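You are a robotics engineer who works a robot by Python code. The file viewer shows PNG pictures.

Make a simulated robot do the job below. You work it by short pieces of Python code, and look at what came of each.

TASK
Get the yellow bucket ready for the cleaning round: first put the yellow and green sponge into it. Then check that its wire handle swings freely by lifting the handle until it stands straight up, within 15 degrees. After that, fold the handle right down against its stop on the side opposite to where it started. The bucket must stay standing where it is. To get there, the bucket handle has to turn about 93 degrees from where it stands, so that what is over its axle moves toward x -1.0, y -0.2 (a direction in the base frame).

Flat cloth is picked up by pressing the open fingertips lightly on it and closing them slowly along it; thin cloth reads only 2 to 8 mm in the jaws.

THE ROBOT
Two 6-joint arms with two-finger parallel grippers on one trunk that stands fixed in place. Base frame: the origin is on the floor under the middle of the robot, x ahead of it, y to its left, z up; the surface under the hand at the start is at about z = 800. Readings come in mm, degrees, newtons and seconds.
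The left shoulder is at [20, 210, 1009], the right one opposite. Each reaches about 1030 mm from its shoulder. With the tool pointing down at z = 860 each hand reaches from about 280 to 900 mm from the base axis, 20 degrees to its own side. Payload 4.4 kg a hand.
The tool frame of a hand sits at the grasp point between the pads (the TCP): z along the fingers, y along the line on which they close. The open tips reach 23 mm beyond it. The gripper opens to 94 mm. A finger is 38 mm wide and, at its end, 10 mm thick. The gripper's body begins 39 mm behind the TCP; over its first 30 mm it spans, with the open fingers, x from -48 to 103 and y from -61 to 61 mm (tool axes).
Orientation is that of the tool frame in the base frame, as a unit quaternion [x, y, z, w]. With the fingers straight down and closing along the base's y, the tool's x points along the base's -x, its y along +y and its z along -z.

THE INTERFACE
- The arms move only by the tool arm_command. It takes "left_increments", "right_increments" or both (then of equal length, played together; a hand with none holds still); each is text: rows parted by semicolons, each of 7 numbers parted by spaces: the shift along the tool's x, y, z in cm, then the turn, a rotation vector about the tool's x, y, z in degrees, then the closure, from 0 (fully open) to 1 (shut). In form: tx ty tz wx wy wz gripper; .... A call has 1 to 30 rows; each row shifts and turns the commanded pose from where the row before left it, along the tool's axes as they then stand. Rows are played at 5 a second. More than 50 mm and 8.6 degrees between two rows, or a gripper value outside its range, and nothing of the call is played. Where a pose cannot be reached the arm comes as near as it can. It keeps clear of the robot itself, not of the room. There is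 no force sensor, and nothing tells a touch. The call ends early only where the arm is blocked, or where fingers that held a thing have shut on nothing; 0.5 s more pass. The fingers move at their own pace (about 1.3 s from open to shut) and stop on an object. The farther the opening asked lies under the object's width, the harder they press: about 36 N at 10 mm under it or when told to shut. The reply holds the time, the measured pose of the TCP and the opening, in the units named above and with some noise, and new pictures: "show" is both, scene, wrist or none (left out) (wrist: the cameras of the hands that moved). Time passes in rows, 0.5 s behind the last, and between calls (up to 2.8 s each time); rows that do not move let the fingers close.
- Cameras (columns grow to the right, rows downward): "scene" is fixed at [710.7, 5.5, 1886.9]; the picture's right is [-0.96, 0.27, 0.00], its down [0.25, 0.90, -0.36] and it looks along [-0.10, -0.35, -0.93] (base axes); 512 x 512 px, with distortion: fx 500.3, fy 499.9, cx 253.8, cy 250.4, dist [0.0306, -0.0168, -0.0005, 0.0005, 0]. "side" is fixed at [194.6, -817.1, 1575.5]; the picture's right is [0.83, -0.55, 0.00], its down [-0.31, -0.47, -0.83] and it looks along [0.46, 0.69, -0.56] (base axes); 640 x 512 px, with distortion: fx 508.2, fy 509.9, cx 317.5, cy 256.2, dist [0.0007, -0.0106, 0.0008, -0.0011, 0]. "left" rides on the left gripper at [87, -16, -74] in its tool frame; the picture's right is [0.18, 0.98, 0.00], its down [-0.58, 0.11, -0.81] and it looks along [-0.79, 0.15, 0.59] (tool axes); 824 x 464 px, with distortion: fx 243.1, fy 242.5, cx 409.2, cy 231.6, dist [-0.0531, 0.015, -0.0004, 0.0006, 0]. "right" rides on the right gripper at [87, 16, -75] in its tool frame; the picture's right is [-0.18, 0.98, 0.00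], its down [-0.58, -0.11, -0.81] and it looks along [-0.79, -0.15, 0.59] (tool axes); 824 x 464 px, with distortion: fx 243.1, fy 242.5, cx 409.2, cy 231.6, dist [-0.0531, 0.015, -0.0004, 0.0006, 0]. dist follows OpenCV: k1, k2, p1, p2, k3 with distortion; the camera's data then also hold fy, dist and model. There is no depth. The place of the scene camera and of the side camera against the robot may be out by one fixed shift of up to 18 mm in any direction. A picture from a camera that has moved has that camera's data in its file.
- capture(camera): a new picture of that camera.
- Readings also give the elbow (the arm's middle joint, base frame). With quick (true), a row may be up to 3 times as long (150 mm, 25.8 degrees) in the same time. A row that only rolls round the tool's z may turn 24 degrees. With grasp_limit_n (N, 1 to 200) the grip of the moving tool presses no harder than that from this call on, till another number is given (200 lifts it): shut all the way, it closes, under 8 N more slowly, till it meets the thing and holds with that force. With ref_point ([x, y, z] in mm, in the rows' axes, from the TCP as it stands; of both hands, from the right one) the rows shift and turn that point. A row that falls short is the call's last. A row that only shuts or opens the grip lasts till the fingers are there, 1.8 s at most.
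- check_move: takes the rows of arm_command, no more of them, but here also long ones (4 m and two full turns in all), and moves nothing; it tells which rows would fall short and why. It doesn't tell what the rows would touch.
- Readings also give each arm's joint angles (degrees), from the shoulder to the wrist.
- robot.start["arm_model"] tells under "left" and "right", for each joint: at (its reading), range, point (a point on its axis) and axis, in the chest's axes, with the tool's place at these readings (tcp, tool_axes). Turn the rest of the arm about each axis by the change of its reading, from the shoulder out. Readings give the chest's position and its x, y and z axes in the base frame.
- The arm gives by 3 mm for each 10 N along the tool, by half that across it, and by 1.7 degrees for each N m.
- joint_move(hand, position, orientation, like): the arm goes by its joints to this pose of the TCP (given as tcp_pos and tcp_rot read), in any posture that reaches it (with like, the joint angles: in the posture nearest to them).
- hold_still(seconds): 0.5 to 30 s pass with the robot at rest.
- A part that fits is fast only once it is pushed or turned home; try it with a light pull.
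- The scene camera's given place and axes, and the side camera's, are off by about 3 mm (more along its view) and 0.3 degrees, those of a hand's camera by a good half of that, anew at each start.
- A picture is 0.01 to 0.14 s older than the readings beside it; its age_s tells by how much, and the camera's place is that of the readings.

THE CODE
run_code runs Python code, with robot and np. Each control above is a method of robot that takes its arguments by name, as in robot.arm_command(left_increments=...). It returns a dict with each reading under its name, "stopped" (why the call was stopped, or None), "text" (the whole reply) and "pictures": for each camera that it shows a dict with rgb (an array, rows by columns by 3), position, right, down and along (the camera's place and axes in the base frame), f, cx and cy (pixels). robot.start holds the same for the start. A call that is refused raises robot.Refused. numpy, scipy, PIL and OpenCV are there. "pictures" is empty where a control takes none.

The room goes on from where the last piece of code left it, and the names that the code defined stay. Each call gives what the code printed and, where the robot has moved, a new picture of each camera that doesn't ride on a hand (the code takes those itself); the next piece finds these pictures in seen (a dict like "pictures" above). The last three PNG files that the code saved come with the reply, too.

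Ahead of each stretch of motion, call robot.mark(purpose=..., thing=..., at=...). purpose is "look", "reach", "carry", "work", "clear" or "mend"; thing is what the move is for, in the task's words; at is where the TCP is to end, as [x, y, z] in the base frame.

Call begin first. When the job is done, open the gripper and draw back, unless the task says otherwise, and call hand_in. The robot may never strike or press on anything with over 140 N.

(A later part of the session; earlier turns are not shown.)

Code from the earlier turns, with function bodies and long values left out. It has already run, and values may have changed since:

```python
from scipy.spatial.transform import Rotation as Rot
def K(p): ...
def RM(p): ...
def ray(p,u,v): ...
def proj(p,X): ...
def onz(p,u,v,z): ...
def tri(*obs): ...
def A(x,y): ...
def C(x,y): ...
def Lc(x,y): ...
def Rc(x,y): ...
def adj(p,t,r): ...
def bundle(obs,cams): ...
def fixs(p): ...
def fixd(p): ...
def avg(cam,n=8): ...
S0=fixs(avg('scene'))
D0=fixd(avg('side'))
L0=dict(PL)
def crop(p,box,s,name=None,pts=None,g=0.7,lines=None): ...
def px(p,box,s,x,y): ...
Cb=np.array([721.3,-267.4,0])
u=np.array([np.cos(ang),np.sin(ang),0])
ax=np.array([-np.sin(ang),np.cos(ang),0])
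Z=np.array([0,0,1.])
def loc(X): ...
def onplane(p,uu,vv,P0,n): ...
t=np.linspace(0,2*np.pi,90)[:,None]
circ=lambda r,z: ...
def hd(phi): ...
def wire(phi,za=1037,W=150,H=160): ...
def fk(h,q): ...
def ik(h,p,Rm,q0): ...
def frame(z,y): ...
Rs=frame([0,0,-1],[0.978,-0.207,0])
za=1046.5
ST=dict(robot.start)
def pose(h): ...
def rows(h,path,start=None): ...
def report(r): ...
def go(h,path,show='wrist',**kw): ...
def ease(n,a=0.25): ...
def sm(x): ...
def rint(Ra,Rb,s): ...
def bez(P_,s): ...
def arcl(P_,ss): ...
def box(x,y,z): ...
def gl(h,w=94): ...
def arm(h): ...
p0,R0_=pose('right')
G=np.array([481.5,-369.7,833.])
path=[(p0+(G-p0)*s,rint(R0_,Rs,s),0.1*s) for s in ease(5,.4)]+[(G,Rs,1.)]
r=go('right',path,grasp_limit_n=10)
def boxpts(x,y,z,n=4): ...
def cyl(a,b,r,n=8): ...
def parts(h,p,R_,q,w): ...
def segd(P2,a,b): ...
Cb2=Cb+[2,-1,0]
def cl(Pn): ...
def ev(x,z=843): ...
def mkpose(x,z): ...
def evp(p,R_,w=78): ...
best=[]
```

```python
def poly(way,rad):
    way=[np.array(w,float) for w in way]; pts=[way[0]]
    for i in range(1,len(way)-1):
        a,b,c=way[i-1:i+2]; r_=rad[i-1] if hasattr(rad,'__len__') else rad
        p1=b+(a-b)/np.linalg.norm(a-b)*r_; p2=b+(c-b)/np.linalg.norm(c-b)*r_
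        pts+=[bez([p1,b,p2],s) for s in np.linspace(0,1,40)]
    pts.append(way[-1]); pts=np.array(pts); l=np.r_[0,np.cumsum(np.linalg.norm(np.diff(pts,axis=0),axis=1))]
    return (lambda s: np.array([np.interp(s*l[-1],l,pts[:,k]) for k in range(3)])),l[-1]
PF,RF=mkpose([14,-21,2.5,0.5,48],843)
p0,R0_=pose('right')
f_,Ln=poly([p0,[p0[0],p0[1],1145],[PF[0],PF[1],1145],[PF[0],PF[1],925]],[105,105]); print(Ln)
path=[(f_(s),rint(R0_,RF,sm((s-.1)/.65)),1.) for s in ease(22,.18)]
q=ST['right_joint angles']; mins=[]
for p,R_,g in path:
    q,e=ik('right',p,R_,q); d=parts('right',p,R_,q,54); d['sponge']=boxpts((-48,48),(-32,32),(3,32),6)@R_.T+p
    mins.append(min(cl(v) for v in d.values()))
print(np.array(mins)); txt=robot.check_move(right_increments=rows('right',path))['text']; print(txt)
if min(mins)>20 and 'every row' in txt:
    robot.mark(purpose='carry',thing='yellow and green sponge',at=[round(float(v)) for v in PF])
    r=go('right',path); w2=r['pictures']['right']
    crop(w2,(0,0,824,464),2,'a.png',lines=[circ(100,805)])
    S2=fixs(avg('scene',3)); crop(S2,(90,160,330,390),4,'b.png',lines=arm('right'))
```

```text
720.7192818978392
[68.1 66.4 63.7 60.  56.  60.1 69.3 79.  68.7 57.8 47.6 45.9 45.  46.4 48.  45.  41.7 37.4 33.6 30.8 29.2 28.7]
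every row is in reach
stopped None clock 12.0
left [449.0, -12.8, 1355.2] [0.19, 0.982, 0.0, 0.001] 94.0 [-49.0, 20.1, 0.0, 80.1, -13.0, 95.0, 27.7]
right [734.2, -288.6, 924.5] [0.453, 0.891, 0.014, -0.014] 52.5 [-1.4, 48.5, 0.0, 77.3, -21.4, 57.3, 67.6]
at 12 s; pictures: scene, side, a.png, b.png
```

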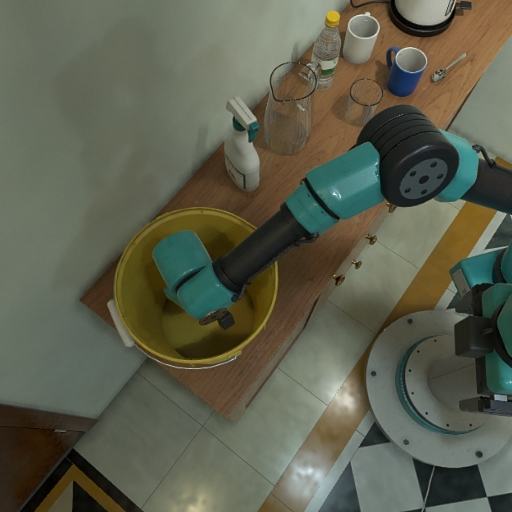

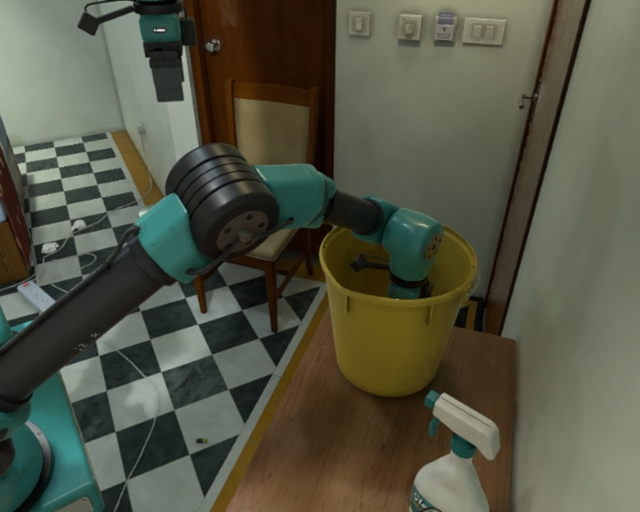

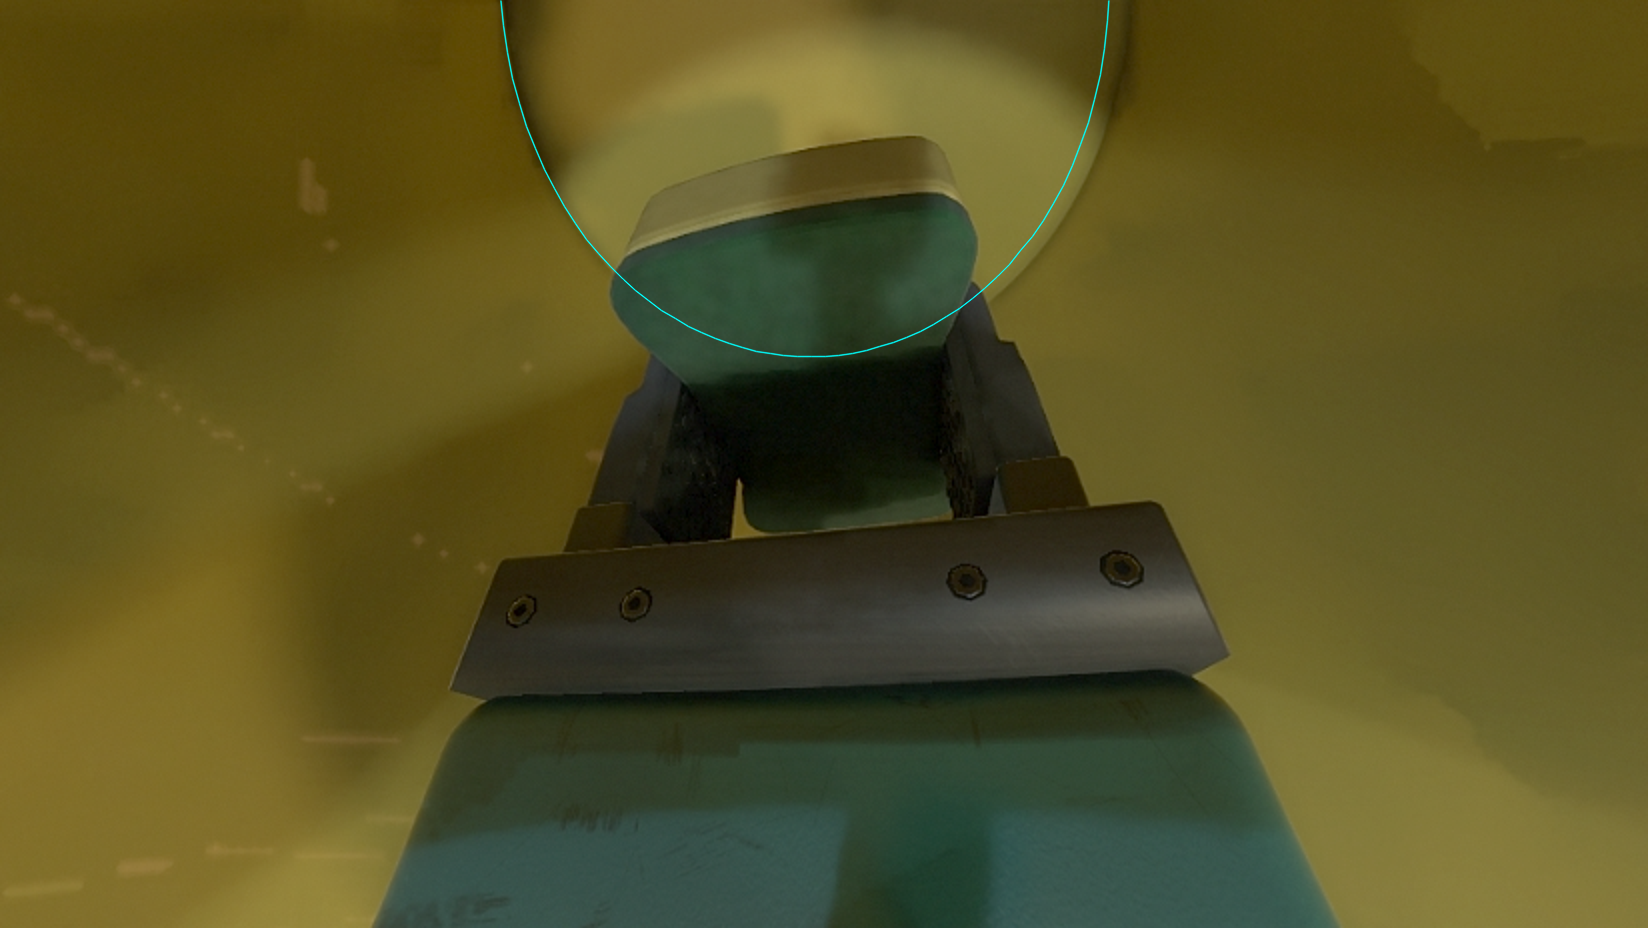

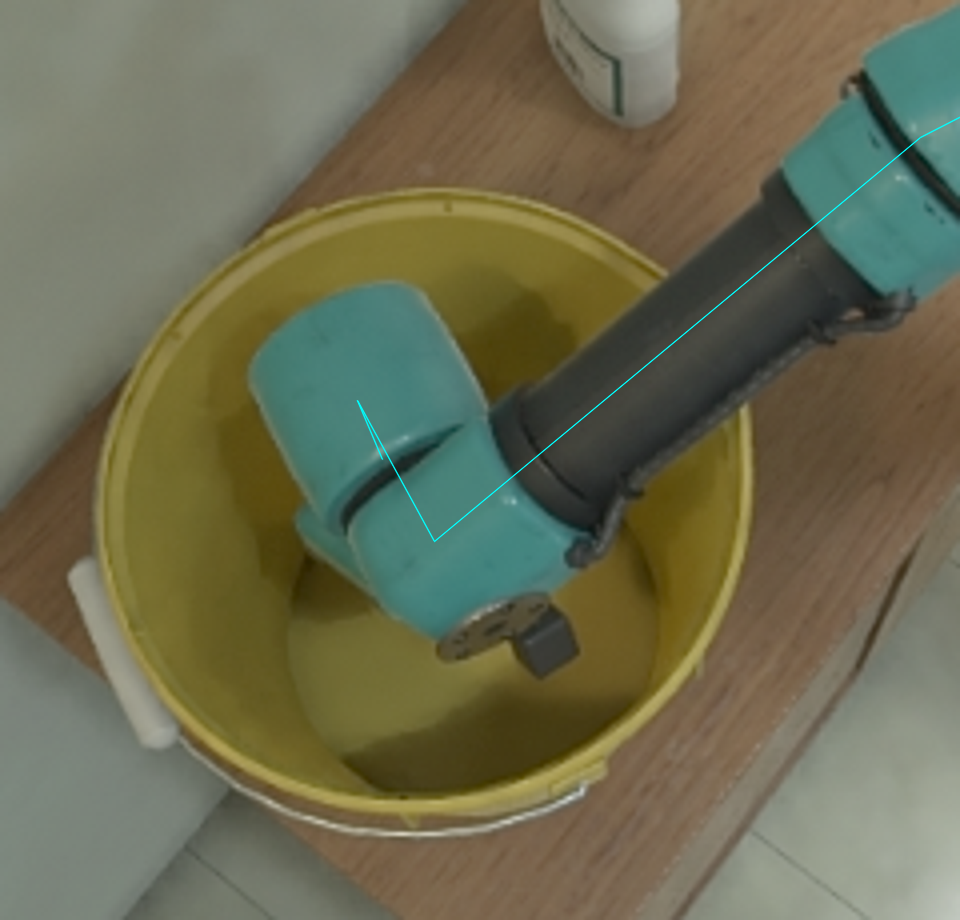

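```python
p0,R0_=pose('right'); G=np.array([PF[0],PF[1],841.])
path=[(p0+(G-p0)*s,R0_,1.) for s in ease(6,.4)]
r=go('right',path)
crop(r['pictures']['right'],(0,0,824,464),1,'a.png',lines=[circ(100,805)]);
```

```text
stopped None clock 13.7
left [449.0, -12.8, 1355.2] [0.19, 0.982, 0.0, 0.001] 94.0 [-49.0, 20.1, 0.0, 80.1, -13.0, 95.0, 27.7]
right [739.8, -287.6, 842.5] [0.453, 0.891, 0.014, -0.014] 52.5 [0.9, 54.4, 0.0, 78.4, -23.6, 50.1, 68.8]
at 14 s; pictures: scene, side, a.png
```

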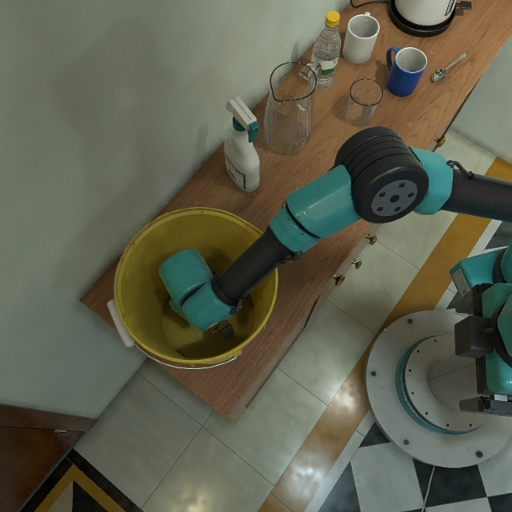

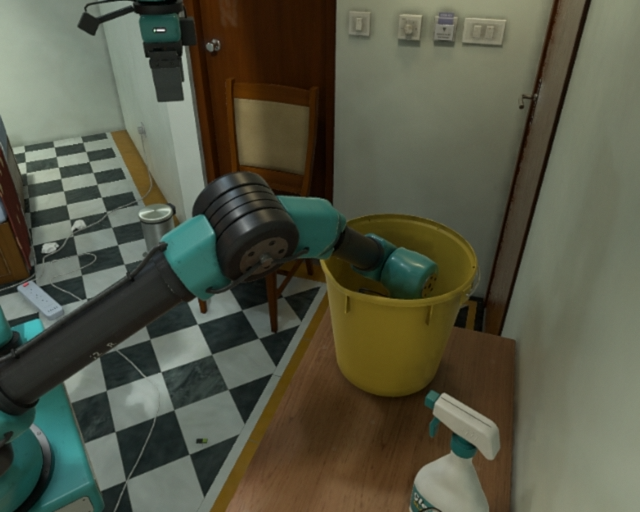

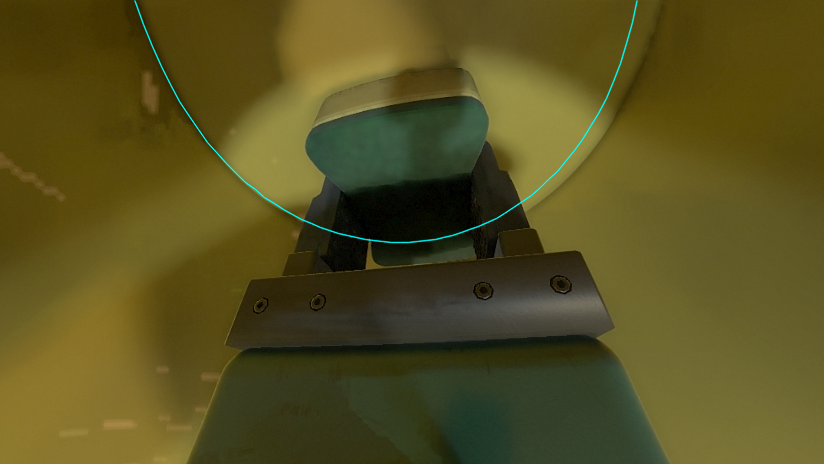

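```python
p0,R0_=pose('right'); PK=np.array([370,-430,1250.]); RK=Rot.from_euler('z',68,degrees=True).as_matrix()@Rs
f_,Ln=poly([p0,[p0[0]-4,p0[1]-2,1210],PK],[130]); print(Ln)
path=[(p0,R0_,.15)]+[(f_(s),rint(R0_,RK,sm((s-.3)/.7)),.15*(1-sm((s-.3)/.3))) for s in ease(21,.25)]
q=ST['right_joint angles']; mins=[]
for p,R_,g in path:
    q,e=ik('right',p,R_,q); d=parts('right',p,R_,q,94*(1-g)); mins.append(min(cl(v) for v in d.values()))
print(np.array(mins)); txt=robot.check_move(right_increments=rows('right',path))['text']; print(txt)
if min(mins)>15 and 'every row' in txt:
    robot.mark(purpose='clear',thing='yellow and green sponge',at=PK.tolist())
    r=go('right',path); w3=r['pictures']['right']
    crop(w3,(0,0,824,464),2,'a.png',lines=[circ(138,1063)])
    S2=fixs(avg('scene',6)); crop(S2,(90,190,300,390),5,'b.png',lines=[circ(140,1063)])
```

```text
718.68283578461
[ 17.6  18.1  19.5  21.9  28.7  33.1  39.3  52.9  57.5  69.8  92.1 113.3 129.9 138.5 140.8 151.1 173.  198.5 221.  238.2 248.8 252.4]
every row is in reach
stopped None clock 19.1
left [448.9, -12.8, 1355.2] [0.19, 0.982, 0.0, 0.001] 94.0 [-49.0, 20.1, 0.0, 80.1, -13.0, 95.0, 27.7]
right [368.3, -432.4, 1248.0] [0.291, 0.957, 0.002, 0.002] 92.0 [0.1, -8.5, 0.0, 108.7, -20.3, 80.1, 37.2]
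at 19 s; pictures: scene, side, a.png, b.png
```

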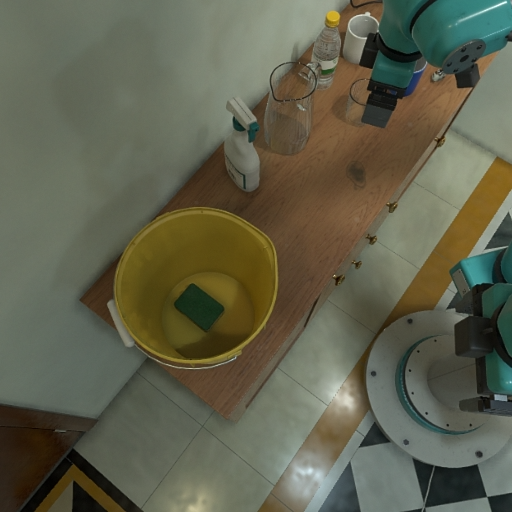

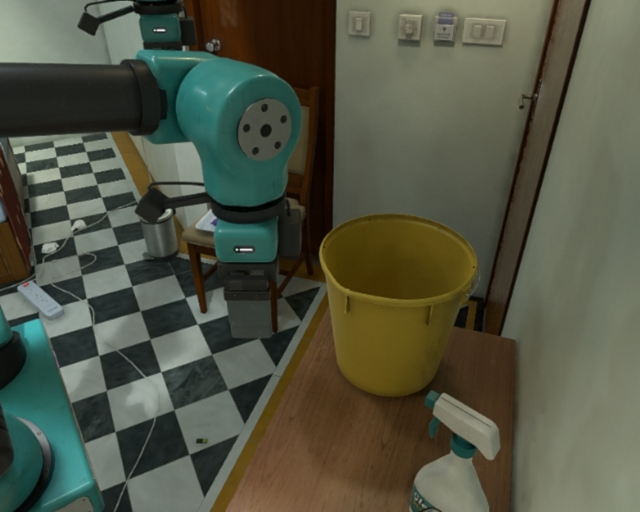

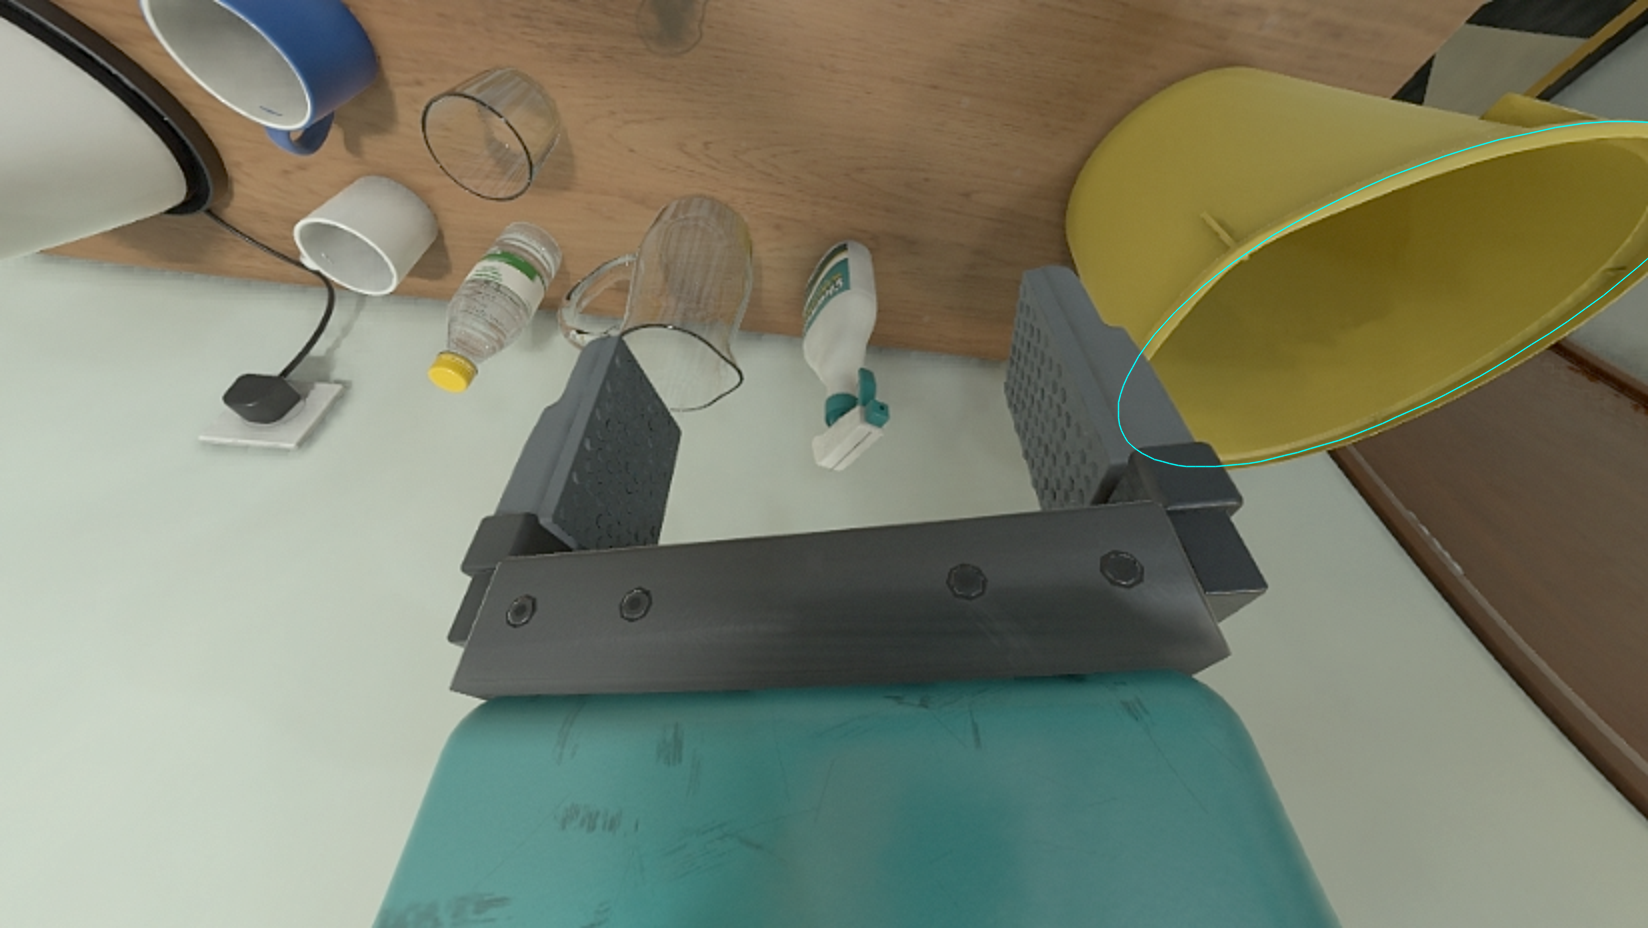

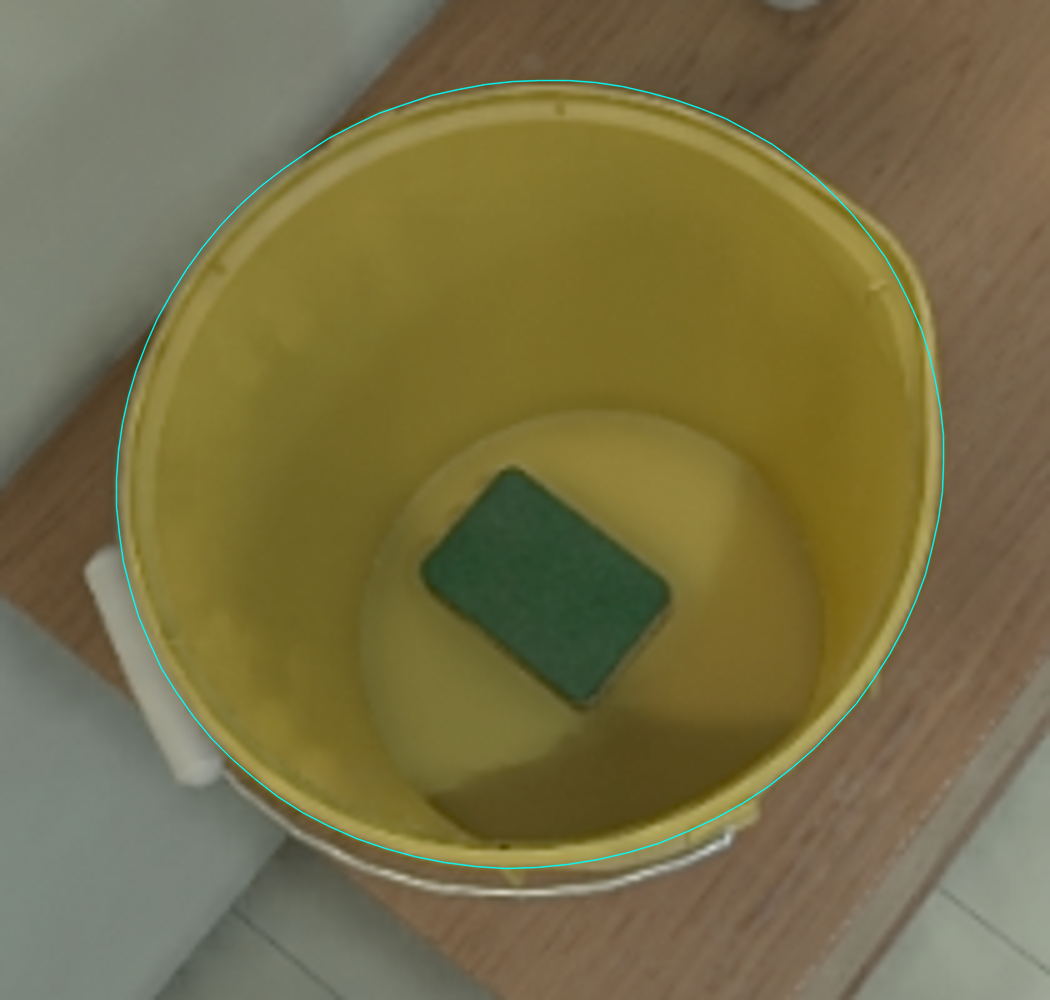

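```python
pS=np.array(robot.start['right_tcp_pos']); RS=Rot.from_quat(robot.start['right_tcp_rot']).as_matrix()
def toolpt(x,y,yy): return RS.T@(onplane(*px(D0,(130,20),5,x,y),pS+yy*RS[:,1],RS[:,1])-pS)
for nm,x,y,yy in [('tipL',762,1047,-57),('tipR',992,1030,-57),('step',755,942,-60),('carL',745,785,-61),('carR',1010,760,-61),('carL2',742,718,-61),('slideTop',750,645,-61),('railL',695,675,-50),('railR',1020,652,-50),('railLt',692,560,-50),('tealL',668,480,-43),('tealR',1028,450,-43),('boxB',1103,522,-18),('boxT',1108,318,-18),('cam',82,340,4),('cam2',207,422,4),('cam3',170,205,4)]:
    print(nm,toolpt(x,y,yy))
print('door corner floor',onz(S0,95,425,0),'chair corner',tri((D0,274,260),(L0,593,100)))
def hp(rho,psi,beta=0):
    r=hd(rho); n=np.cross(r,ax); c,s_=np.cos(np.radians(psi)),np.sin(np.radians(psi))
    tz=(-ax*c-r*s_)*np.cos(np.radians(beta))-n*np.sin(np.radians(beta)); return frame(tz,n)
qB=[-17,86,0,10,69,60,165]; qA=[-15,78,0,44,-93,-56,-28]
for rho in (93,80,70,60):
  for psi in (-5,0,5):
    for beta in (-10,0,10,20):
        R_=hp(rho,psi,beta); p=Cb2+za*Z+144.5*hd(93)+45*ax+13*R_[:,0]+15*R_[:,1]
        q,e=ik('left',p,R_,qB); print(rho,psi,beta,q,round(e,1))
```

```text
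tipL [ 24.7 -57.   23.3]
tipR [-13.9 -57.   24.8]
step [ 25.4 -60.    2.2]
carL [ 25.9 -61.  -25.3]
carR [-15.2 -61.  -25.5]
carL2 [ 25.9 -61.  -36.2]
slideTop [ 24.2 -61.  -47.5]
railL [ 31.4 -50.  -38.9]
railR [-19.2 -50.  -38.3]
railLt [ 30.9 -50.  -56.9]
tealL [ 33.  -43.  -66.7]
tealR [-21.6 -43.  -67.5]
boxB [-40.8 -18.  -46.2]
boxT [-40.4 -18.  -79.3]
cam [117.1   4.  -78.9]
cam2 [100.5   4.  -65.1]
cam3 [100.8   4.  -98. ]
door corner floor [1219.  -208.1    0. ] chair corner (array([958.9, 650.1, 429.5]), [0.5, 0.5])
93 -5 -10 [-15.8  79.7   0.   22.9  87.3  55.1 167.9] 0.0
93 -5 0 [-17.4  76.1   0.   27.5  77.8  50.8 172. ] 9.4
93 -5 10 [-18.7  72.6   0.   33.6  71.5  46.2 172. ] 28.3
93 -5 20 [-19.9  70.2   0.   38.   65.7  42.4 172. ] 49.8
93 0 -10 [-15.6  82.2   0.   17.3  85.   59.5 172. ] 6.0
93 0 0 [-16.9  77.4   0.   25.1  77.5  55.2 172. ] 18.3
93 0 10 [-18.3  73.9   0.   30.8  70.6  51.  172. ] 34.8
93 0 20 [-19.5  71.4   0.   35.1  64.2  47.4 172. ] 54.0
93 5 -10 [-15.4  82.7   0.   16.6  85.2  62.8 172. ] 17.4
93 5 0 [-16.6  78.5   0.   23.   77.2  59.2 172. ] 27.8
93 5 10 [-18.   75.2   0.   28.1  69.8  55.5 172. ] 41.9
93 5 20 [-19.2  72.7   0.   32.1  62.7  52.2 172. ] 58.5
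80 -5 -10 [-15.7  80.7   0.   20.6  86.9  57.8 156.5] 0.0
80 -5 0 [-17.6  77.6   0.   23.7  75.5  52.6 163.5] 0.0
80 -5 10 [-19.7  75.3   0.   25.9  63.1  48.2 172. ] 2.5
80 -5 20 [-21.2  71.4   0.   33.5  57.1  42.1 172. ] 21.9
80 0 -10 [-16.   88.7   0.    2.   79.3  63.4 170.3] 0.8
80 0 0 [-17.6  82.7   0.   11.7  69.9  59.4 172. ] 0.7
80 0 10 [-19.3  76.8   0.   22.5  62.2  53.2 172. ] 10.3
80 0 20 [-20.9  72.9   0.   30.   55.5  47.5 172. ] 26.6
80 5 -10 [-15.9  88.5   0.    2.   78.2  66.4 171.8] 11.8
80 5 0 [-17.4  83.1   0.   10.6  69.4  62.8 172. ] 11.7
80 5 10 [-19.1  78.1   0.   19.4  61.3  57.8 172. ] 18.8
80 5 20 [-20.7  74.4   0.   26.4  54.   52.7 172. ] 31.9
70 -5 -10 [-15.7  81.6   0.   18.5  86.1  59.8 148.1] 0.0
70 -5 0 [-17.5  77.    0.   25.   77.2  52.8 151.9] 0.0
70 -5 10 [-19.7  74.2   0.   28.4  65.4  46.4 160. ] 0.0
70 -5 20 [-22.4  72.7   0.   29.9  50.6  41.8 172. ] 0.0
70 0 -10 [-16.1  88.5   0.    2.   78.7  64.8 160.9] 2.3
70 0 0 [-17.7  81.5   0.   14.1  70.6  59.  160.7] 0.0
70 0 10 [-19.8  77.8   0.   19.7  59.8  53.4 166.2] 0.0
70 0 20 [-22.   74.5   0.   25.4  49.   47.8 172. ] 5.3
70 5 -10 [-16.1  88.1   0.    2.   76.8  67.6 162.9] 12.8
70 5 0 [-17.9  86.7   0.    2.   65.6  65.  168.9] 6.6
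70 5 10 [-19.9  82.6   0.    8.7  55.4  60.9 172. ] 3.9
70 5 20 [-21.8  76.4   0.   20.9  47.5  53.4 172. ] 11.3
60 -5 -10 [-15.8  82.5   0.   16.3  85.   61.8 140. ] 0.0
60 -5 0 [-17.4  76.6   0.   26.3  78.6  53.2 140.4] 0.0
60 -5 10 [-19.6  72.9   0.   31.6  69.5  44.6 146. ] 0.0
60 -5 20 [-22.3  70.6   0.   34.9  56.3  37.  156.7] 0.0
60 0 -10 [-16.2  88.3   0.    2.   77.8  66.1 151.6] 3.4
60 0 0 [-17.7  80.1   0.   17.2  71.5  58.4 148.9] 0.0
60 0 10 [-19.9  75.5   0.   25.   62.6  50.3 152.6] 0.0
60 0 20 [-22.4  72.8   0.   29.4  50.5  43.3 161.2] 0.0
60 5 -10 [-16.4  87.8   0.    2.   75.1  68.6 153.9] 13.2
60 5 0 [-18.2  86.5   0.    2.   64.6  65.1 159.5] 3.7
60 5 10 [-20.1  80.1   0.   14.1  56.1  57.8 160.1] 0.0
60 5 20 [-22.5  76.1   0.   21.4  45.4  50.9 165.6] 0.0
at 19 s; pictures: none, as the robot has not moved
```

```python
GR=8.3; GH=144.7; GL=43.; WR=145.
def bucket_pts():
    tt=np.radians(np.arange(-30,210,0.7)); out=[]
    spo=9.3*np.exp(-((np.degrees(tt)-180)/15.)**2)
    for r_,z,k in [(136.5,1065,1),(138.3,1063,1),(138.3,1059,1),(138.3,1055,.8),(130,1050,0),(129,1040,0),(128,1030,0),(127,1020,0),(125,1000,0),(123,980,0),(120,955,0)]:
        rr=r_+k*spo; out.append(np.c_[rr*np.cos(tt),rr*np.sin(tt),np.full_like(tt,z)])
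    for d in (0,60,120,180):
        out.append(np.array([[134*np.cos(np.radians(d)),134*np.sin(np.radians(d)),z] for z in range(1022,1056,4)]))
    out.append(boxpts((-13,13),(135,141),(1025,1058)))
    return np.vstack(out)
BP=bucket_pts(); C0=Cb2.copy(); dz=0.
def W_(Pl): return C0+Pl[:,:1]*u+Pl[:,1:2]*ax+(Pl[:,2:]+dz)*Z
def wire_pts(phi):
    tt=np.radians(np.linspace(17,90,90))[:,None]; return C0+(za+dz)*Z+WR*(np.sin(tt)*ax+np.cos(tt)*hd(phi))
def grip_pt(phi,a): return C0+(za+dz)*Z+GH*hd(phi)+a*ax
def sdb(Pn,x,y,z):
    lo=np.array([x[0],min(y),z[0]]);hi=np.array([x[1],max(y),z[1]]); d=np.maximum(lo-Pn,Pn-hi)
    return (np.linalg.norm(np.maximum(d,0),axis=1)+np.minimum(d.max(1),0)).min()
def fing(Pn,w,s): return min(sdb(Pn,(-19,19),(s*w/2,s*(w/2+10)),(2,23)),sdb(Pn,(-19,19),(s*w/2,s*(w/2+13)),(-25,2)),sdb(Pn,(-21,21),(s*w/2,s*(w/2+14)),(-47,-25)))
def body(Pn): return min(sdb(Pn,(-25.5,25.5),(-50,50),(-57,-39)),sdb(Pn,(-28,28),(-50,50),(-92,-57)),sdb(Pn,(-48,-25),(-18,18),(-82,-45)),sdb(Pn,(-37,37),(-37,37),(-177,-92)),sdb(Pn,(25,112),(-32,0),(-100,-62)))
def clear(p,R_,w,phi):
    B=(W_(BP)-p)@R_; Wp=(wire_pts(phi)-p)@R_
    return np.array([fing(B,w,-1),fing(B,w,1),body(B),body(Wp)-2])
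def hpose(phi,rho,psi,beta,k):
    R_=hp(rho,psi,beta); return grip_pt(phi,GL)-R_@np.array(k,float),R_
res=[]
for rho in (60,65,70,75,80,85):
  for psi in (-4,-2,0,2,4):
    for beta in (0,5,10,15,20):
      for w in (50,70,94):
        k=[-15,-w/2+GR,10]
        p,R_=hpose(93,rho,psi,beta,k); q,e=ik('left',p,R_,qB)
        if e>.1 or q[3]<11 or q[6]>169: continue
        c=np.min([clear(*hpose(ph,rho,psi,beta,k),w,ph) for ph in (96,93,89,85,82,79,75)],0)
        res.append((round(c.min(),1),rho,psi,beta,w,c,q))
res.sort(key=lambda x:-x[0])
for x in res[:25]: print(*x)
```

```text
3.0 80 -2 0 94 [ 4.9 50.   3.   8.3] [-17.7  77.    0.   20.9  72.3  56.3 168. ]
2.6 75 0 0 94 [ 5.6 47.7  2.6  5.5] [-17.8  77.9   0.   18.6  71.   58.6 164.8]
2.0 70 2 0 94 [ 5.9 45.3  2.   3.2] [-17.9  79.    0.   16.   69.4  60.9 162. ]
1.5 70 4 5 94 [ 5.9 48.4  1.5  8. ] [-19.2  80.4   0.   11.1  61.4  61.9 169. ]
1.4 65 4 0 94 [ 6.2 42.8  1.4  2.2] [-18.1  80.1   0.   13.2  67.5  63.1 159.3]
1.1 70 2 0 70 [ 5.9 23.2  2.1  1.1] [-17.6  81.1   0.   12.8  68.9  61.6 163. ]
0.8 80 -4 0 94 [ 5.3 49.8  0.8  7.6] [-17.7  75.3   0.   25.   74.5  53.6 164.9]
0.7 60 4 0 70 [ 7.  18.1  1.   0.7] [-17.9  81.2   0.   12.1  67.2  63.2 154.4]
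0.6 75 0 5 94 [ 5.8 49.3  0.6 10.2] [-19.   76.9   0.   19.3  64.9  56.5 168.8]
0.4 70 0 0 94 [ 6.3 44.9  0.4  2.2] [-17.9  76.8   0.   21.2  71.9  58.1 158.3]
0.4 75 -2 0 94 [ 6.  47.3  0.4  4.8] [-17.8  76.    0.   23.1  73.3  55.9 161.5]
0.2 70 2 5 50 [6.3 5.1 1.7 0.2] [-18.3  80.5   0.   13.9  63.5  59.4 165.5]
0.1 70 2 5 70 [ 6.3 24.9  0.1  0.2] [-18.7  79.    0.   16.   63.8  58.8 165.1]
0.1 70 2 5 94 [ 6.3 48.2  0.1  7.3] [-19.1  77.4   0.   18.1  63.9  58.2 164.8]
-0.1 75 0 0 50 [ 5.6  5.6  4.1 -0.1] [-17.2  80.8   0.   15.1  70.7  59.4 165.3]
-0.1 75 0 0 70 [ 5.6 24.9  2.6 -0.1] [-17.4  79.4   0.   16.8  70.9  59.  165. ]
-0.2 65 2 0 50 [ 6.6  2.7  4.1 -0.2] [-17.4  82.    0.   11.9  68.8  61.7 157.9]
-0.2 65 2 0 70 [ 6.6 20.3  0.4 -0.2] [-17.6  79.7   0.   15.7  69.5  60.9 156.4]
-0.6 60 4 5 50 [ 7.7  3.   0.9 -0.6] [-18.6  80.    0.   14.4  62.5  60.  156. ]
-0.6 65 2 0 94 [ 6.6 42.2 -0.6  0.2] [-18.   77.5   0.   19.2  70.1  60.1 155.2]
-0.7 65 4 10 50 [ 7.4  4.4 -0.7  0.3] [-19.6  79.3   0.   15.   56.8  58.2 164.5]
-0.7 75 -4 0 94 [ 6.4 47.  -0.7  4. ] [-17.7  74.5   0.   26.8  75.7  53.5 158.4]
-0.8 65 2 5 50 [ 7.1  4.1  0.8 -0.8] [-18.4  79.    0.   17.1  64.4  58.1 158.8]
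-0.8 70 2 10 50 [ 6.7  4.  -0.8 -0.3] [-19.5  78.6   0.   16.7  58.   56.8 168.2]
-0.8 75 0 5 50 [ 5.8  5.3  1.3 -0.8] [-18.2  79.1   0.   17.2  65.1  57.1 168.3]
at 19 s; pictures: none, as the robot has not moved
```

```python
for prm in [(78,-1,0,94,-15,11),(78,0,0,94,-15,11),(78,0,-3,94,-15,11),(78,1,-3,94,-15,11),(80,0,-4,94,-15,11),(82,0,-6,94,-15,11),(76,1,0,94,-15,11),(76,1,-2,94,-15,11),(75,2,-2,94,-15,11)]:
    rho,psi,beta,w,xk,zk=prm; k=[xk,-w/2+GR,zk]
    q,e=ik('left',*hpose(95,rho,psi,beta,k),qB)
    c=np.min([clear(*hpose(ph,rho,psi,beta,k),w,min(ph,93)) for ph in (95,93,89,85,82,79,75)],0); print(prm,c,q,round(e,1))
pH,RH=hpose(95,77,0.5,-1,[-15,-47+GR,11])
pPre=pH+45*ax+6*u
qP,e=ik('left',pPre,RH,qB); print(pPre,qP,e)
q0=np.array(ST['left_joint angles']); p0,R0_=pose('left')
path=[]
for s_ in ease(27,.15):
    q=q0+(qP-q0)*s_; p,R_,pts,axs=fk('left',q); path.append((p,R_,0.)); print(p,loc(p),clear(p,R_,94,93).min().round())
print(robot.check_move(left_increments=rows('left',path))['text'])
```

```text
(78, -1, 0, 94, -15, 11) [ 5.5 51.8  4.3  4.2] [-17.5  77.4   0.   20.5  72.1  57.4 166. ] 0.0
(78, 0, 0, 94, -15, 11) [ 5.3 51.9  5.4  4.5] [-17.6  78.5   0.   17.9  71.   58.8 167.8] 0.0
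(78, 0, -3, 94, -15, 11) [ 5.2 50.6  6.8  2.3] [-16.9  79.2   0.   17.4  74.6  60.1 165.6] 0.0
(78, 1, -3, 94, -15, 11) [ 5.  50.9  7.9  3.1] [-16.9  80.6   0.   14.3  73.3  61.5 167.8] 0.0
(80, 0, -4, 94, -15, 11) [ 4.8 51.4  8.2  2.9] [-16.6  79.9   0.   16.4  75.5  60.5 167.4] 0.0
(82, 0, -6, 94, -15, 11) [ 4.4 51.8 10.   3. ] [-16.2  80.7   0.   15.3  77.7  61.3 168.4] 0.0
(76, 1, 0, 94, -15, 11) [ 5.4 51.1  5.6  3.7] [-17.6  79.2   0.   16.2  70.2  60.1 167. ] 0.0
(76, 1, -2, 94, -15, 11) [ 5.4 50.1  6.5  2.5] [-17.2  79.8   0.   15.7  72.5  61.  165.8] 0.0
(75, 2, -2, 94, -15, 11) [ 5.3 49.7  7.1  2.9] [-17.2  81.    0.   12.8  71.3  62.4 166.8] 0.0
[ 854.3 -137.4 1074.8] [-14.4  73.3   0.   27.6  74.5  61.3 160.4] 3.376571983254852e-14
[ 450.8  -14.3 1354.8] [-209.3  305.6 1354.8] 334.0
[ 456.1  -20.1 1350.4] [-205.4  298.8 1350.4] 326.0
[ 465.   -29.6 1343.1] [-198.8  287.6 1343.1] 312.0
[ 477.7  -42.8 1332.8] [-189.2  272.  1332.8] 294.0
[ 492.7  -57.5 1321. ] [-177.8  254.4 1321. ] 273.0
[ 508.1  -71.7 1309.3] [-165.8  237.2 1309.3] 253.0
[ 523.9  -85.3 1297.5] [-153.3  220.5 1297.5] 235.0
[ 540.2  -98.2 1285.9] [-140.2  204.4 1285.9] 216.0
[ 557.  -110.3 1274.2] [-126.5  188.9 1274.2] 199.0
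[ 574.1 -121.6 1262.6] [-112.1  174.2 1262.6] 183.0
[ 591.7 -131.9 1251.1] [ -97.2  160.4 1251.1] 169.0
[ 609.7 -141.1 1239.5] [ -81.6  147.5 1239.5] 154.0
[ 628.1 -149.2 1227.9] [ -65.4  135.6 1227.9] 138.0
[ 646.8 -156.1 1216.3] [ -48.6  124.8 1216.3] 125.0
[ 665.9 -161.7 1204.6] [ -31.3  115.2 1204.6] 114.0
[ 685.1 -166.  1192.7] [ -13.4  106.8 1192.7] 104.0
[ 704.5 -168.9 1180.7] [   4.9   99.8 1180.7] 87.0
[ 723.9 -170.3 1168.5] [  23.6   94.2 1168.5] 67.0
[ 743.4 -170.2 1156.1] [  42.6   90.1 1156.1] 47.0
[ 762.8 -168.6 1143.4] [  61.9   87.5 1143.4] 28.0
[ 782.  -165.4 1130.3] [  81.3   86.4 1130.3] 10.0
[ 800.9 -160.7 1117. ] [ 100.8   87.  1117. ] -4.0
[ 819.3 -154.4 1103.2] [ 120.2   89.1 1103.2] 5.0
[ 834.9 -147.7 1091. ] [ 136.8   92.3 1091. ] 21.0
[ 845.8 -142.2 1082.1] [ 148.6   95.3 1082.1] 32.0
[ 852.1 -138.6 1076.6] [ 155.6   97.4 1076.6] 36.0
[ 854.3 -137.4 1074.8] [ 157.9   98.1 1074.8] 37.0
Traceback (most recent call last):
  File "code18", line 13, in <module>
    print(robot.check_move(left_increments=rows('left',path))['text'])
                                           ~~~~^^^^^^^^^^^^^
  File "code7", line 10, in rows
    assert np.linalg.norm(d)<4.99 and np.linalg.norm(w)<8.55,(d,w)
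           ^^^^^^^^^^^^^^^^^^^^^^^^^^^^^^^^^^^^^^^^^^^^^^^^^
AssertionError: (array([-1.6, -1.3,  1.2]), array([ 3.5,  2.6, -7.5]))
at 19 s; pictures: none, as the robot has not moved
```

```python
print(np.degrees(Rot.from_matrix(R0_.T@RH).magnitude()))
ss=ease(27,.17); pp=arcl([p0,[680,-30,1260],pPre+130*ax+15*Z,pPre],ss)
path=[(p,rint(R0_,RH,s_),0.) for p,s_ in zip(pp,ss)]
q=q0
for p,R_,g in path:
    q,e=ik('left',p,R_,q); d=parts('left',p,R_,q,94); print(loc(p),q,round(e,1),round(min(cl(v) for v in d.values())))
print(robot.check_move(left_increments=rows('left',path))['text'])
print(robot.check_move(left_increments=rows('left',path+[(pH+20*ax,RH,0),(pH,RH,0),(pH+4*u-4*ax,RH,0)]))['text'])
```

```text
165.44190071691855
[-208.5  306.8 1354.2] [-49.   20.1   0.   80.5 -13.6  94.2  27.2] 0.0 335
[-201.6  304.8 1351.2] [-48.8  20.2   0.   81.1 -14.9  92.4  25.4] 0.0 329
[-190.1  301.4 1346. ] [-48.4  20.4   0.   82.1 -17.1  89.2  22.5] 0.0 320
[-174.   296.7 1338.4] [-47.7  20.6   0.   83.6 -20.1  84.4  18.7] 0.0 306
[-154.   291.  1328.4] [-46.7  20.7   0.   85.9 -23.6  78.   14.2] 0.0 289
[-133.3  285.2 1317.5] [-45.5  20.8   0.   88.4 -27.2  70.8  10. ] 0.0 271
[-112.9  279.6 1306.2] [-44.1  20.9   0.   91.1 -30.8  63.2   6.3] 0.0 253
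[ -92.8  274.1 1294.3] [-42.5  21.1   0.   93.8 -34.5  55.2   3. ] 0.0 234
[ -72.9  268.6 1281.9] [-40.6  21.4   0.   96.4 -38.6  47.    0.2] 0.0 216
[ -53.3  263.1 1269.2] [-38.4  22.    0.   99.  -43.3  38.5  -1.9] 0.0 198
[ -34.   257.6 1256. ] [-35.9  22.8   0.  101.4 -49.3  29.8  -2.6] 0.0 179
[ -15.   251.9 1242.4] [-32.9  23.9   0.  103.7 -58.4  20.9  -0.7] 0.0 161
[   3.7  246.1 1228.4] [-28.6  25.3   0.  105.8 -76.7  11.7   9.7] 0.0 144
[  21.9  240.  1214. ] [ -20.1   27.7    0.   103.  -134.1    1.4   56.1] 0.0 126
[  39.8  233.4 1199.4] [ -17.9   30.8    0.    96.5 -159.8   -1.8   75.4] 17.7 110
[  57.3  226.3 1184.5] [ -17.6   33.6    0.    93.4 -164.    -1.1   74.4] 37.3 94
[  74.2  218.5 1169.3] [ -17.4   36.4    0.    90.4 -164.    -1.2   69.1] 56.8 80
[  90.5  209.7 1154. ] [-20.6  39.2   0.   97.1 -49.2 -23.5 -50.3] 0.0 69
[ 106.   199.6 1138.7] [-18.2  42.8   0.   94.4 -56.8 -30.1 -50.1] 0.0 61
[ 120.5  187.8 1123.6] [-16.2  46.8   0.   90.5 -63.6 -36.  -50.5] 0.0 56
[ 133.6  173.7 1109.2] [-14.6  51.1   0.   85.5 -70.  -41.5 -50.9] 0.0 55
[ 144.6  157.  1096. ] [-13.5  55.7   0.   79.4 -76.1 -46.5 -51. ] 0.0 53
[ 152.4  137.9 1085.5] [-12.9  60.4   0.   72.3 -81.8 -51.  -50.7] 0.0 50
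[ 156.2  121.1 1079.4] [-12.7  64.3   0.   65.9 -86.1 -54.4 -50. ] 0.0 46
[ 157.6  108.5 1076.4] [-12.8  67.2   0.   60.7 -89.2 -56.9 -49.2] 0.0 41
[ 157.9  100.7 1075.1] [-12.9  69.    0.   57.3 -91.  -58.4 -48.5] 0.0 39
[ 157.9   98.1 1074.8] [-12.9  69.6   0.   56.1 -91.6 -58.9 -48.2] 0.0 38
left hand would fall short: row 14, 15, 16, 17, 18, 19, 20, 21, 22, 23, 24, 25, 26 (row 14: the arm can't take that pose from this posture; short by 6.0 mm and 2.0 degrees; another posture of the arm reaches the last pose)
left hand would fall short: row 14, 15, 16, 17, 18, 19, 20, 21, 22, 23, 24, 25, 26 (row 14: the arm can't take that pose from this posture; short by 6.0 mm and 2.0 degrees; another posture of the arm reaches the last pose)
at 19 s; pictures: scene, side
```

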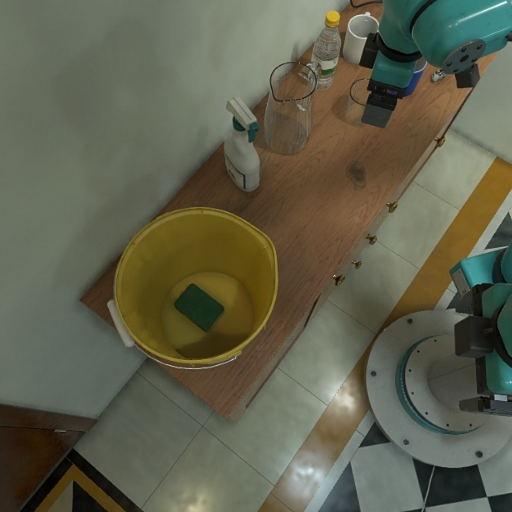

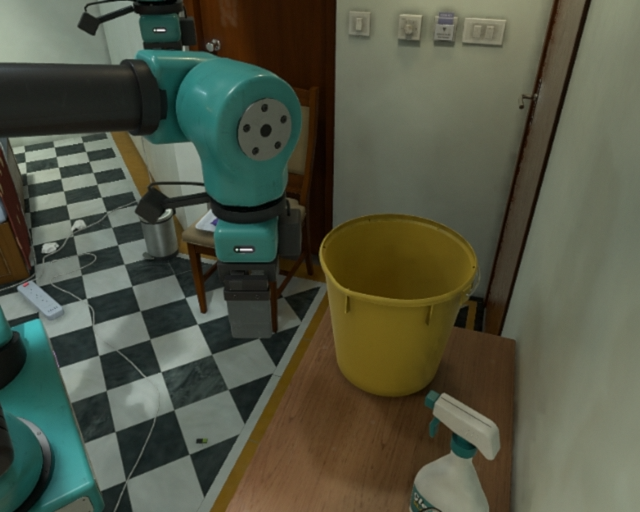

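```python
tt=np.linspace(0,1,200); Rl=[fk('left',q0+(qP-q0)*x)[1] for x in tt]
al=np.r_[0,np.cumsum([Rot.from_matrix(a.T@b).magnitude() for a,b in zip(Rl,Rl[1:])])]; print(np.degrees(al[-1]))
ss=ease(30,.13); pp=arcl([p0,[680,-70,1260],pPre+100*ax+15*Z,pPre],ss)
orth=lambda M: Rot.from_matrix(M).as_matrix()
path=[(p,orth(fk('left',q0+(qP-q0)*np.interp(s_*al[-1],al,tt))[1]),0.) for p,s_ in zip(pp,ss)]
q=q0
for p,R_,g in path[::2]+path[-1:]:
    q,e=ik('left',p,R_,q); d=parts('left',p,R_,q,94); print(loc(p),q,round(e,1),round(min(cl(v) for v in d.values())))
print(robot.check_move(left_increments=rows('left',path))['text'])
pathIn=path
# swing keys: phi, rho, psi, beta, w, xk, zk, side(-1 trailing pad, +1 leading pad)
keys=np.array([[95,77,.5,-1,94,-15,11],[80,72,1,0,94,-15,11],[65,62,3,0,94,-12,9],[45,45,8,0,70,-11,6],[25,25,14,0,30,-9,3],[0,0,20,0,22,-6,0],[-30,-30,20,0,22,-6,0],[-60,-60,20,0,22,-6,0],[-75,-75,15,0,22,-17,9],[-93,-93,15,0,22,-17,9]])
for phi,rho,psi,beta,w,xk,zk in keys:
    p,R_=hpose(phi,rho,psi,beta,[xk,-w/2+GR,zk]); q,e=ik('left',p,R_,q); print(phi,p,q,round(e,1),clear(p,R_,w,min(phi,93)))
```

```text
204.08220900892877
[-208.7  306.5 1354.2] [-48.7  20.3   0.   79.9 -12.6  94.7  28.3] 0.0 335
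[-191.5  298.1 1346.3] [-46.3  22.3   0.   77.2  -9.   94.   33. ] 0.0 317
[-159.8  283.5 1330.5] [-42.1  25.9   0.   72.3  -2.5  92.8  41.8] 0.0 287
[-126.7  269.3 1312.4] [-37.8  29.7   0.   67.3   4.4  91.7  51.3] 0.0 258
[ -93.9  256.  1293. ] [-33.9  33.6   0.   62.8  11.3  90.4  61.2] 0.0 230
[ -61.6  243.6 1272.2] [-30.1  37.4   0.   58.5  18.1  89.1  71.3] 0.0 203
[ -29.8  231.8 1250.3] [-26.7  41.3   0.   54.5  24.9  87.4  81.6] 0.0 175
[   1.3  220.5 1227.3] [-23.6  45.2   0.   50.9  31.6  85.4  92. ] 0.0 148
[  31.7  209.2 1203.2] [-20.7  49.2   0.   47.4  38.2  83.1 102.4] 0.0 122
[  61.2  197.5 1178.3] [-18.2  53.3   0.   43.9  44.7  80.4 112.9] 0.0 99
[  89.5  184.6 1152.6] [-16.1  57.5   0.   40.5  51.2  77.4 123.4] 0.0 81
[ 116.1  169.2 1126.5] [-14.4  62.    0.   36.7  57.7  74.  133.9] 0.0 69
[ 139.7  148.6 1101.1] [-13.5  66.9   0.   32.5  64.1  70.  144.7] 0.0 63
[ 155.1  120.2 1081.2] [-13.6  71.4   0.   28.6  70.3  65.1 154.8] 0.0 52
[ 157.9  100.7 1075.2] [-14.3  73.1   0.   27.6  74.   61.7 159.8] 0.0 40
[ 157.9   98.1 1074.8] [-14.4  73.3   0.   27.6  74.5  61.3 160.4] 0.0 38
every row is in reach
95.0 [ 858.1 -182.6 1074.8] [-17.4  79.1   0.   16.9  71.8  59.9 166.7] 0.0 [18.  51.1  6.   3.3]
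80.0 [ 853.2 -184.6 1113.1] [-18.7  76.7   0.   16.5  68.8  59.8 166. ] 0.0 [ 6.2 86.5 18.6 14.4]
65.0 [ 833.2 -191.4 1147.7] [-20.4  71.7   0.   22.5  68.   59.7 156.1] 0.0 [ 22.2 115.6  34.   15.1]
45.0 [ 802.6 -202.3 1176. ] [-22.8  66.6   0.   28.8  63.6  60.4 141.4] 0.0 [ 64.1 128.   62.1   9. ]
25.0 [ 771.5 -212.9 1189. ] [-25.8  61.2   0.   37.   56.5  57.6 124.8] 0.0 [102.9 126.7  86.6   7.4]
0.0 [ 711.8 -229.  1196.8] [-31.2  51.1   0.   56.4  50.5  43.5 102. ] 0.0 [134.6 134.1 107.9   9.5]
-30.0 [ 638.8 -245.2 1175.3] [-34.8  43.3   0.   77.2  70.6  24.   52.8] 0.0 [113.9  90.1  76.2   9.5]
-60.0 [ 586.  -256.9 1119.3] [-31.4  43.7   0.   94.8 129.   29.  -37.4] 0.0 [57.4 24.4 28.5  9.5]
-75.0 [ 558.2 -256.6 1086.2] [-29.9  46.1   0.  101.5 134.9  42.5 -61.1] 0.0 [25.9  0.3 26.2 18. ]
-93.0 [ 553.8 -257.5 1035.2] [-27.9  52.    0.  104.1 139.4  53.8 -86.4] 0.0 [ 0.9 14.2 27.1 18. ]
at 19 s; pictures: scene, side
```

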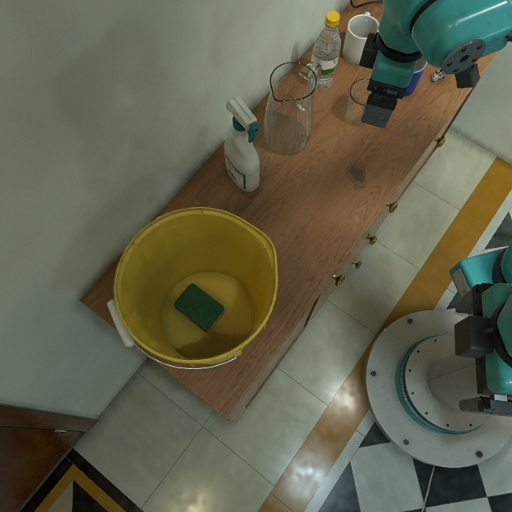

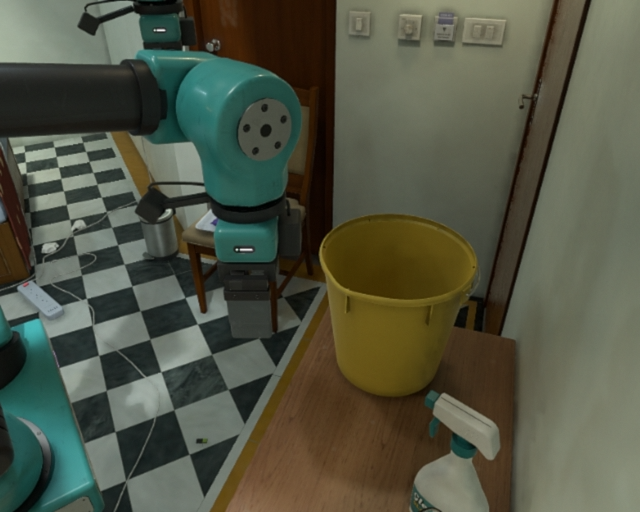

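```python
def rowsL(h,path):
    p,R_=pose(h); out=[]
    for p2,R2,g in path:
        d=R_.T@(p2-p)/10; w=np.degrees(Rot.from_matrix(R_.T@R2).as_rotvec()); out.append(' '.join('%.3f'%v for v in (*d,*w,g))); p,R_=p2,R2
    return '; '.join(out)
ext=[(*hpose(phi,rho,psi,beta,[xk,-w/2+GR,zk]),0) for phi,rho,psi,beta,w,xk,zk in keys]
t1=robot.check_move(left_increments=rowsL('left',pathIn[1::2]+ext))['text']; print(t1)
print(robot.check_move(left_increments=rowsL('left',pathIn[1::2]+[(pH+4*u-4*ax,RH,0)]))['text'])
if 'every row' in t1:
    robot.mark(purpose='reach',thing='wire handle of the yellow bucket',at=[round(float(v)) for v in pH])
    r=go('left',pathIn); print(pPre,Rot.from_matrix(RH).as_quat()*1000)
    L2=avg('left',4); S3=fixs(avg('scene',6)); D3=fixd(avg('side',4))
    def gripl(phi):
        tt=np.linspace(0,2*np.pi,24)[:,None]; return [grip_pt(phi,a)+GR*(np.cos(tt)*u+np.sin(tt)*Z) for a in(-GL,GL)]+[wire_pts(phi)]
    def rim(): return [C0+138.3*(np.cos(t)*u+np.sin(t)*ax)+(1063+dz)*Z]
    crop(L2,(0,0,824,464),2,'a.png',lines=gripl(93)+rim()+gl('left'))
    crop(S3,(60,270,260,500),5,'b.png',lines=gripl(93)+gl('left'))
```

```text
every row is in reach
every row is in reach
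stopped None clock 25.4
left [854.3, -138.6, 1072.9] [0.703, -0.006, 0.151, 0.695] 94.0 [-14.4, 73.3, 0.0, 27.5, 74.1, 61.3, 160.9]
right [368.6, -432.3, 1247.8] [0.291, 0.957, 0.002, 0.002] 92.0 [0.1, -8.4, 0.0, 108.7, -20.3, 80.1, 37.3]
[ 854.3 -137.4 1074.8] [701.7  -7.4 152.9 695.8]
at 25 s; pictures: scene, side, a.png, b.png
```

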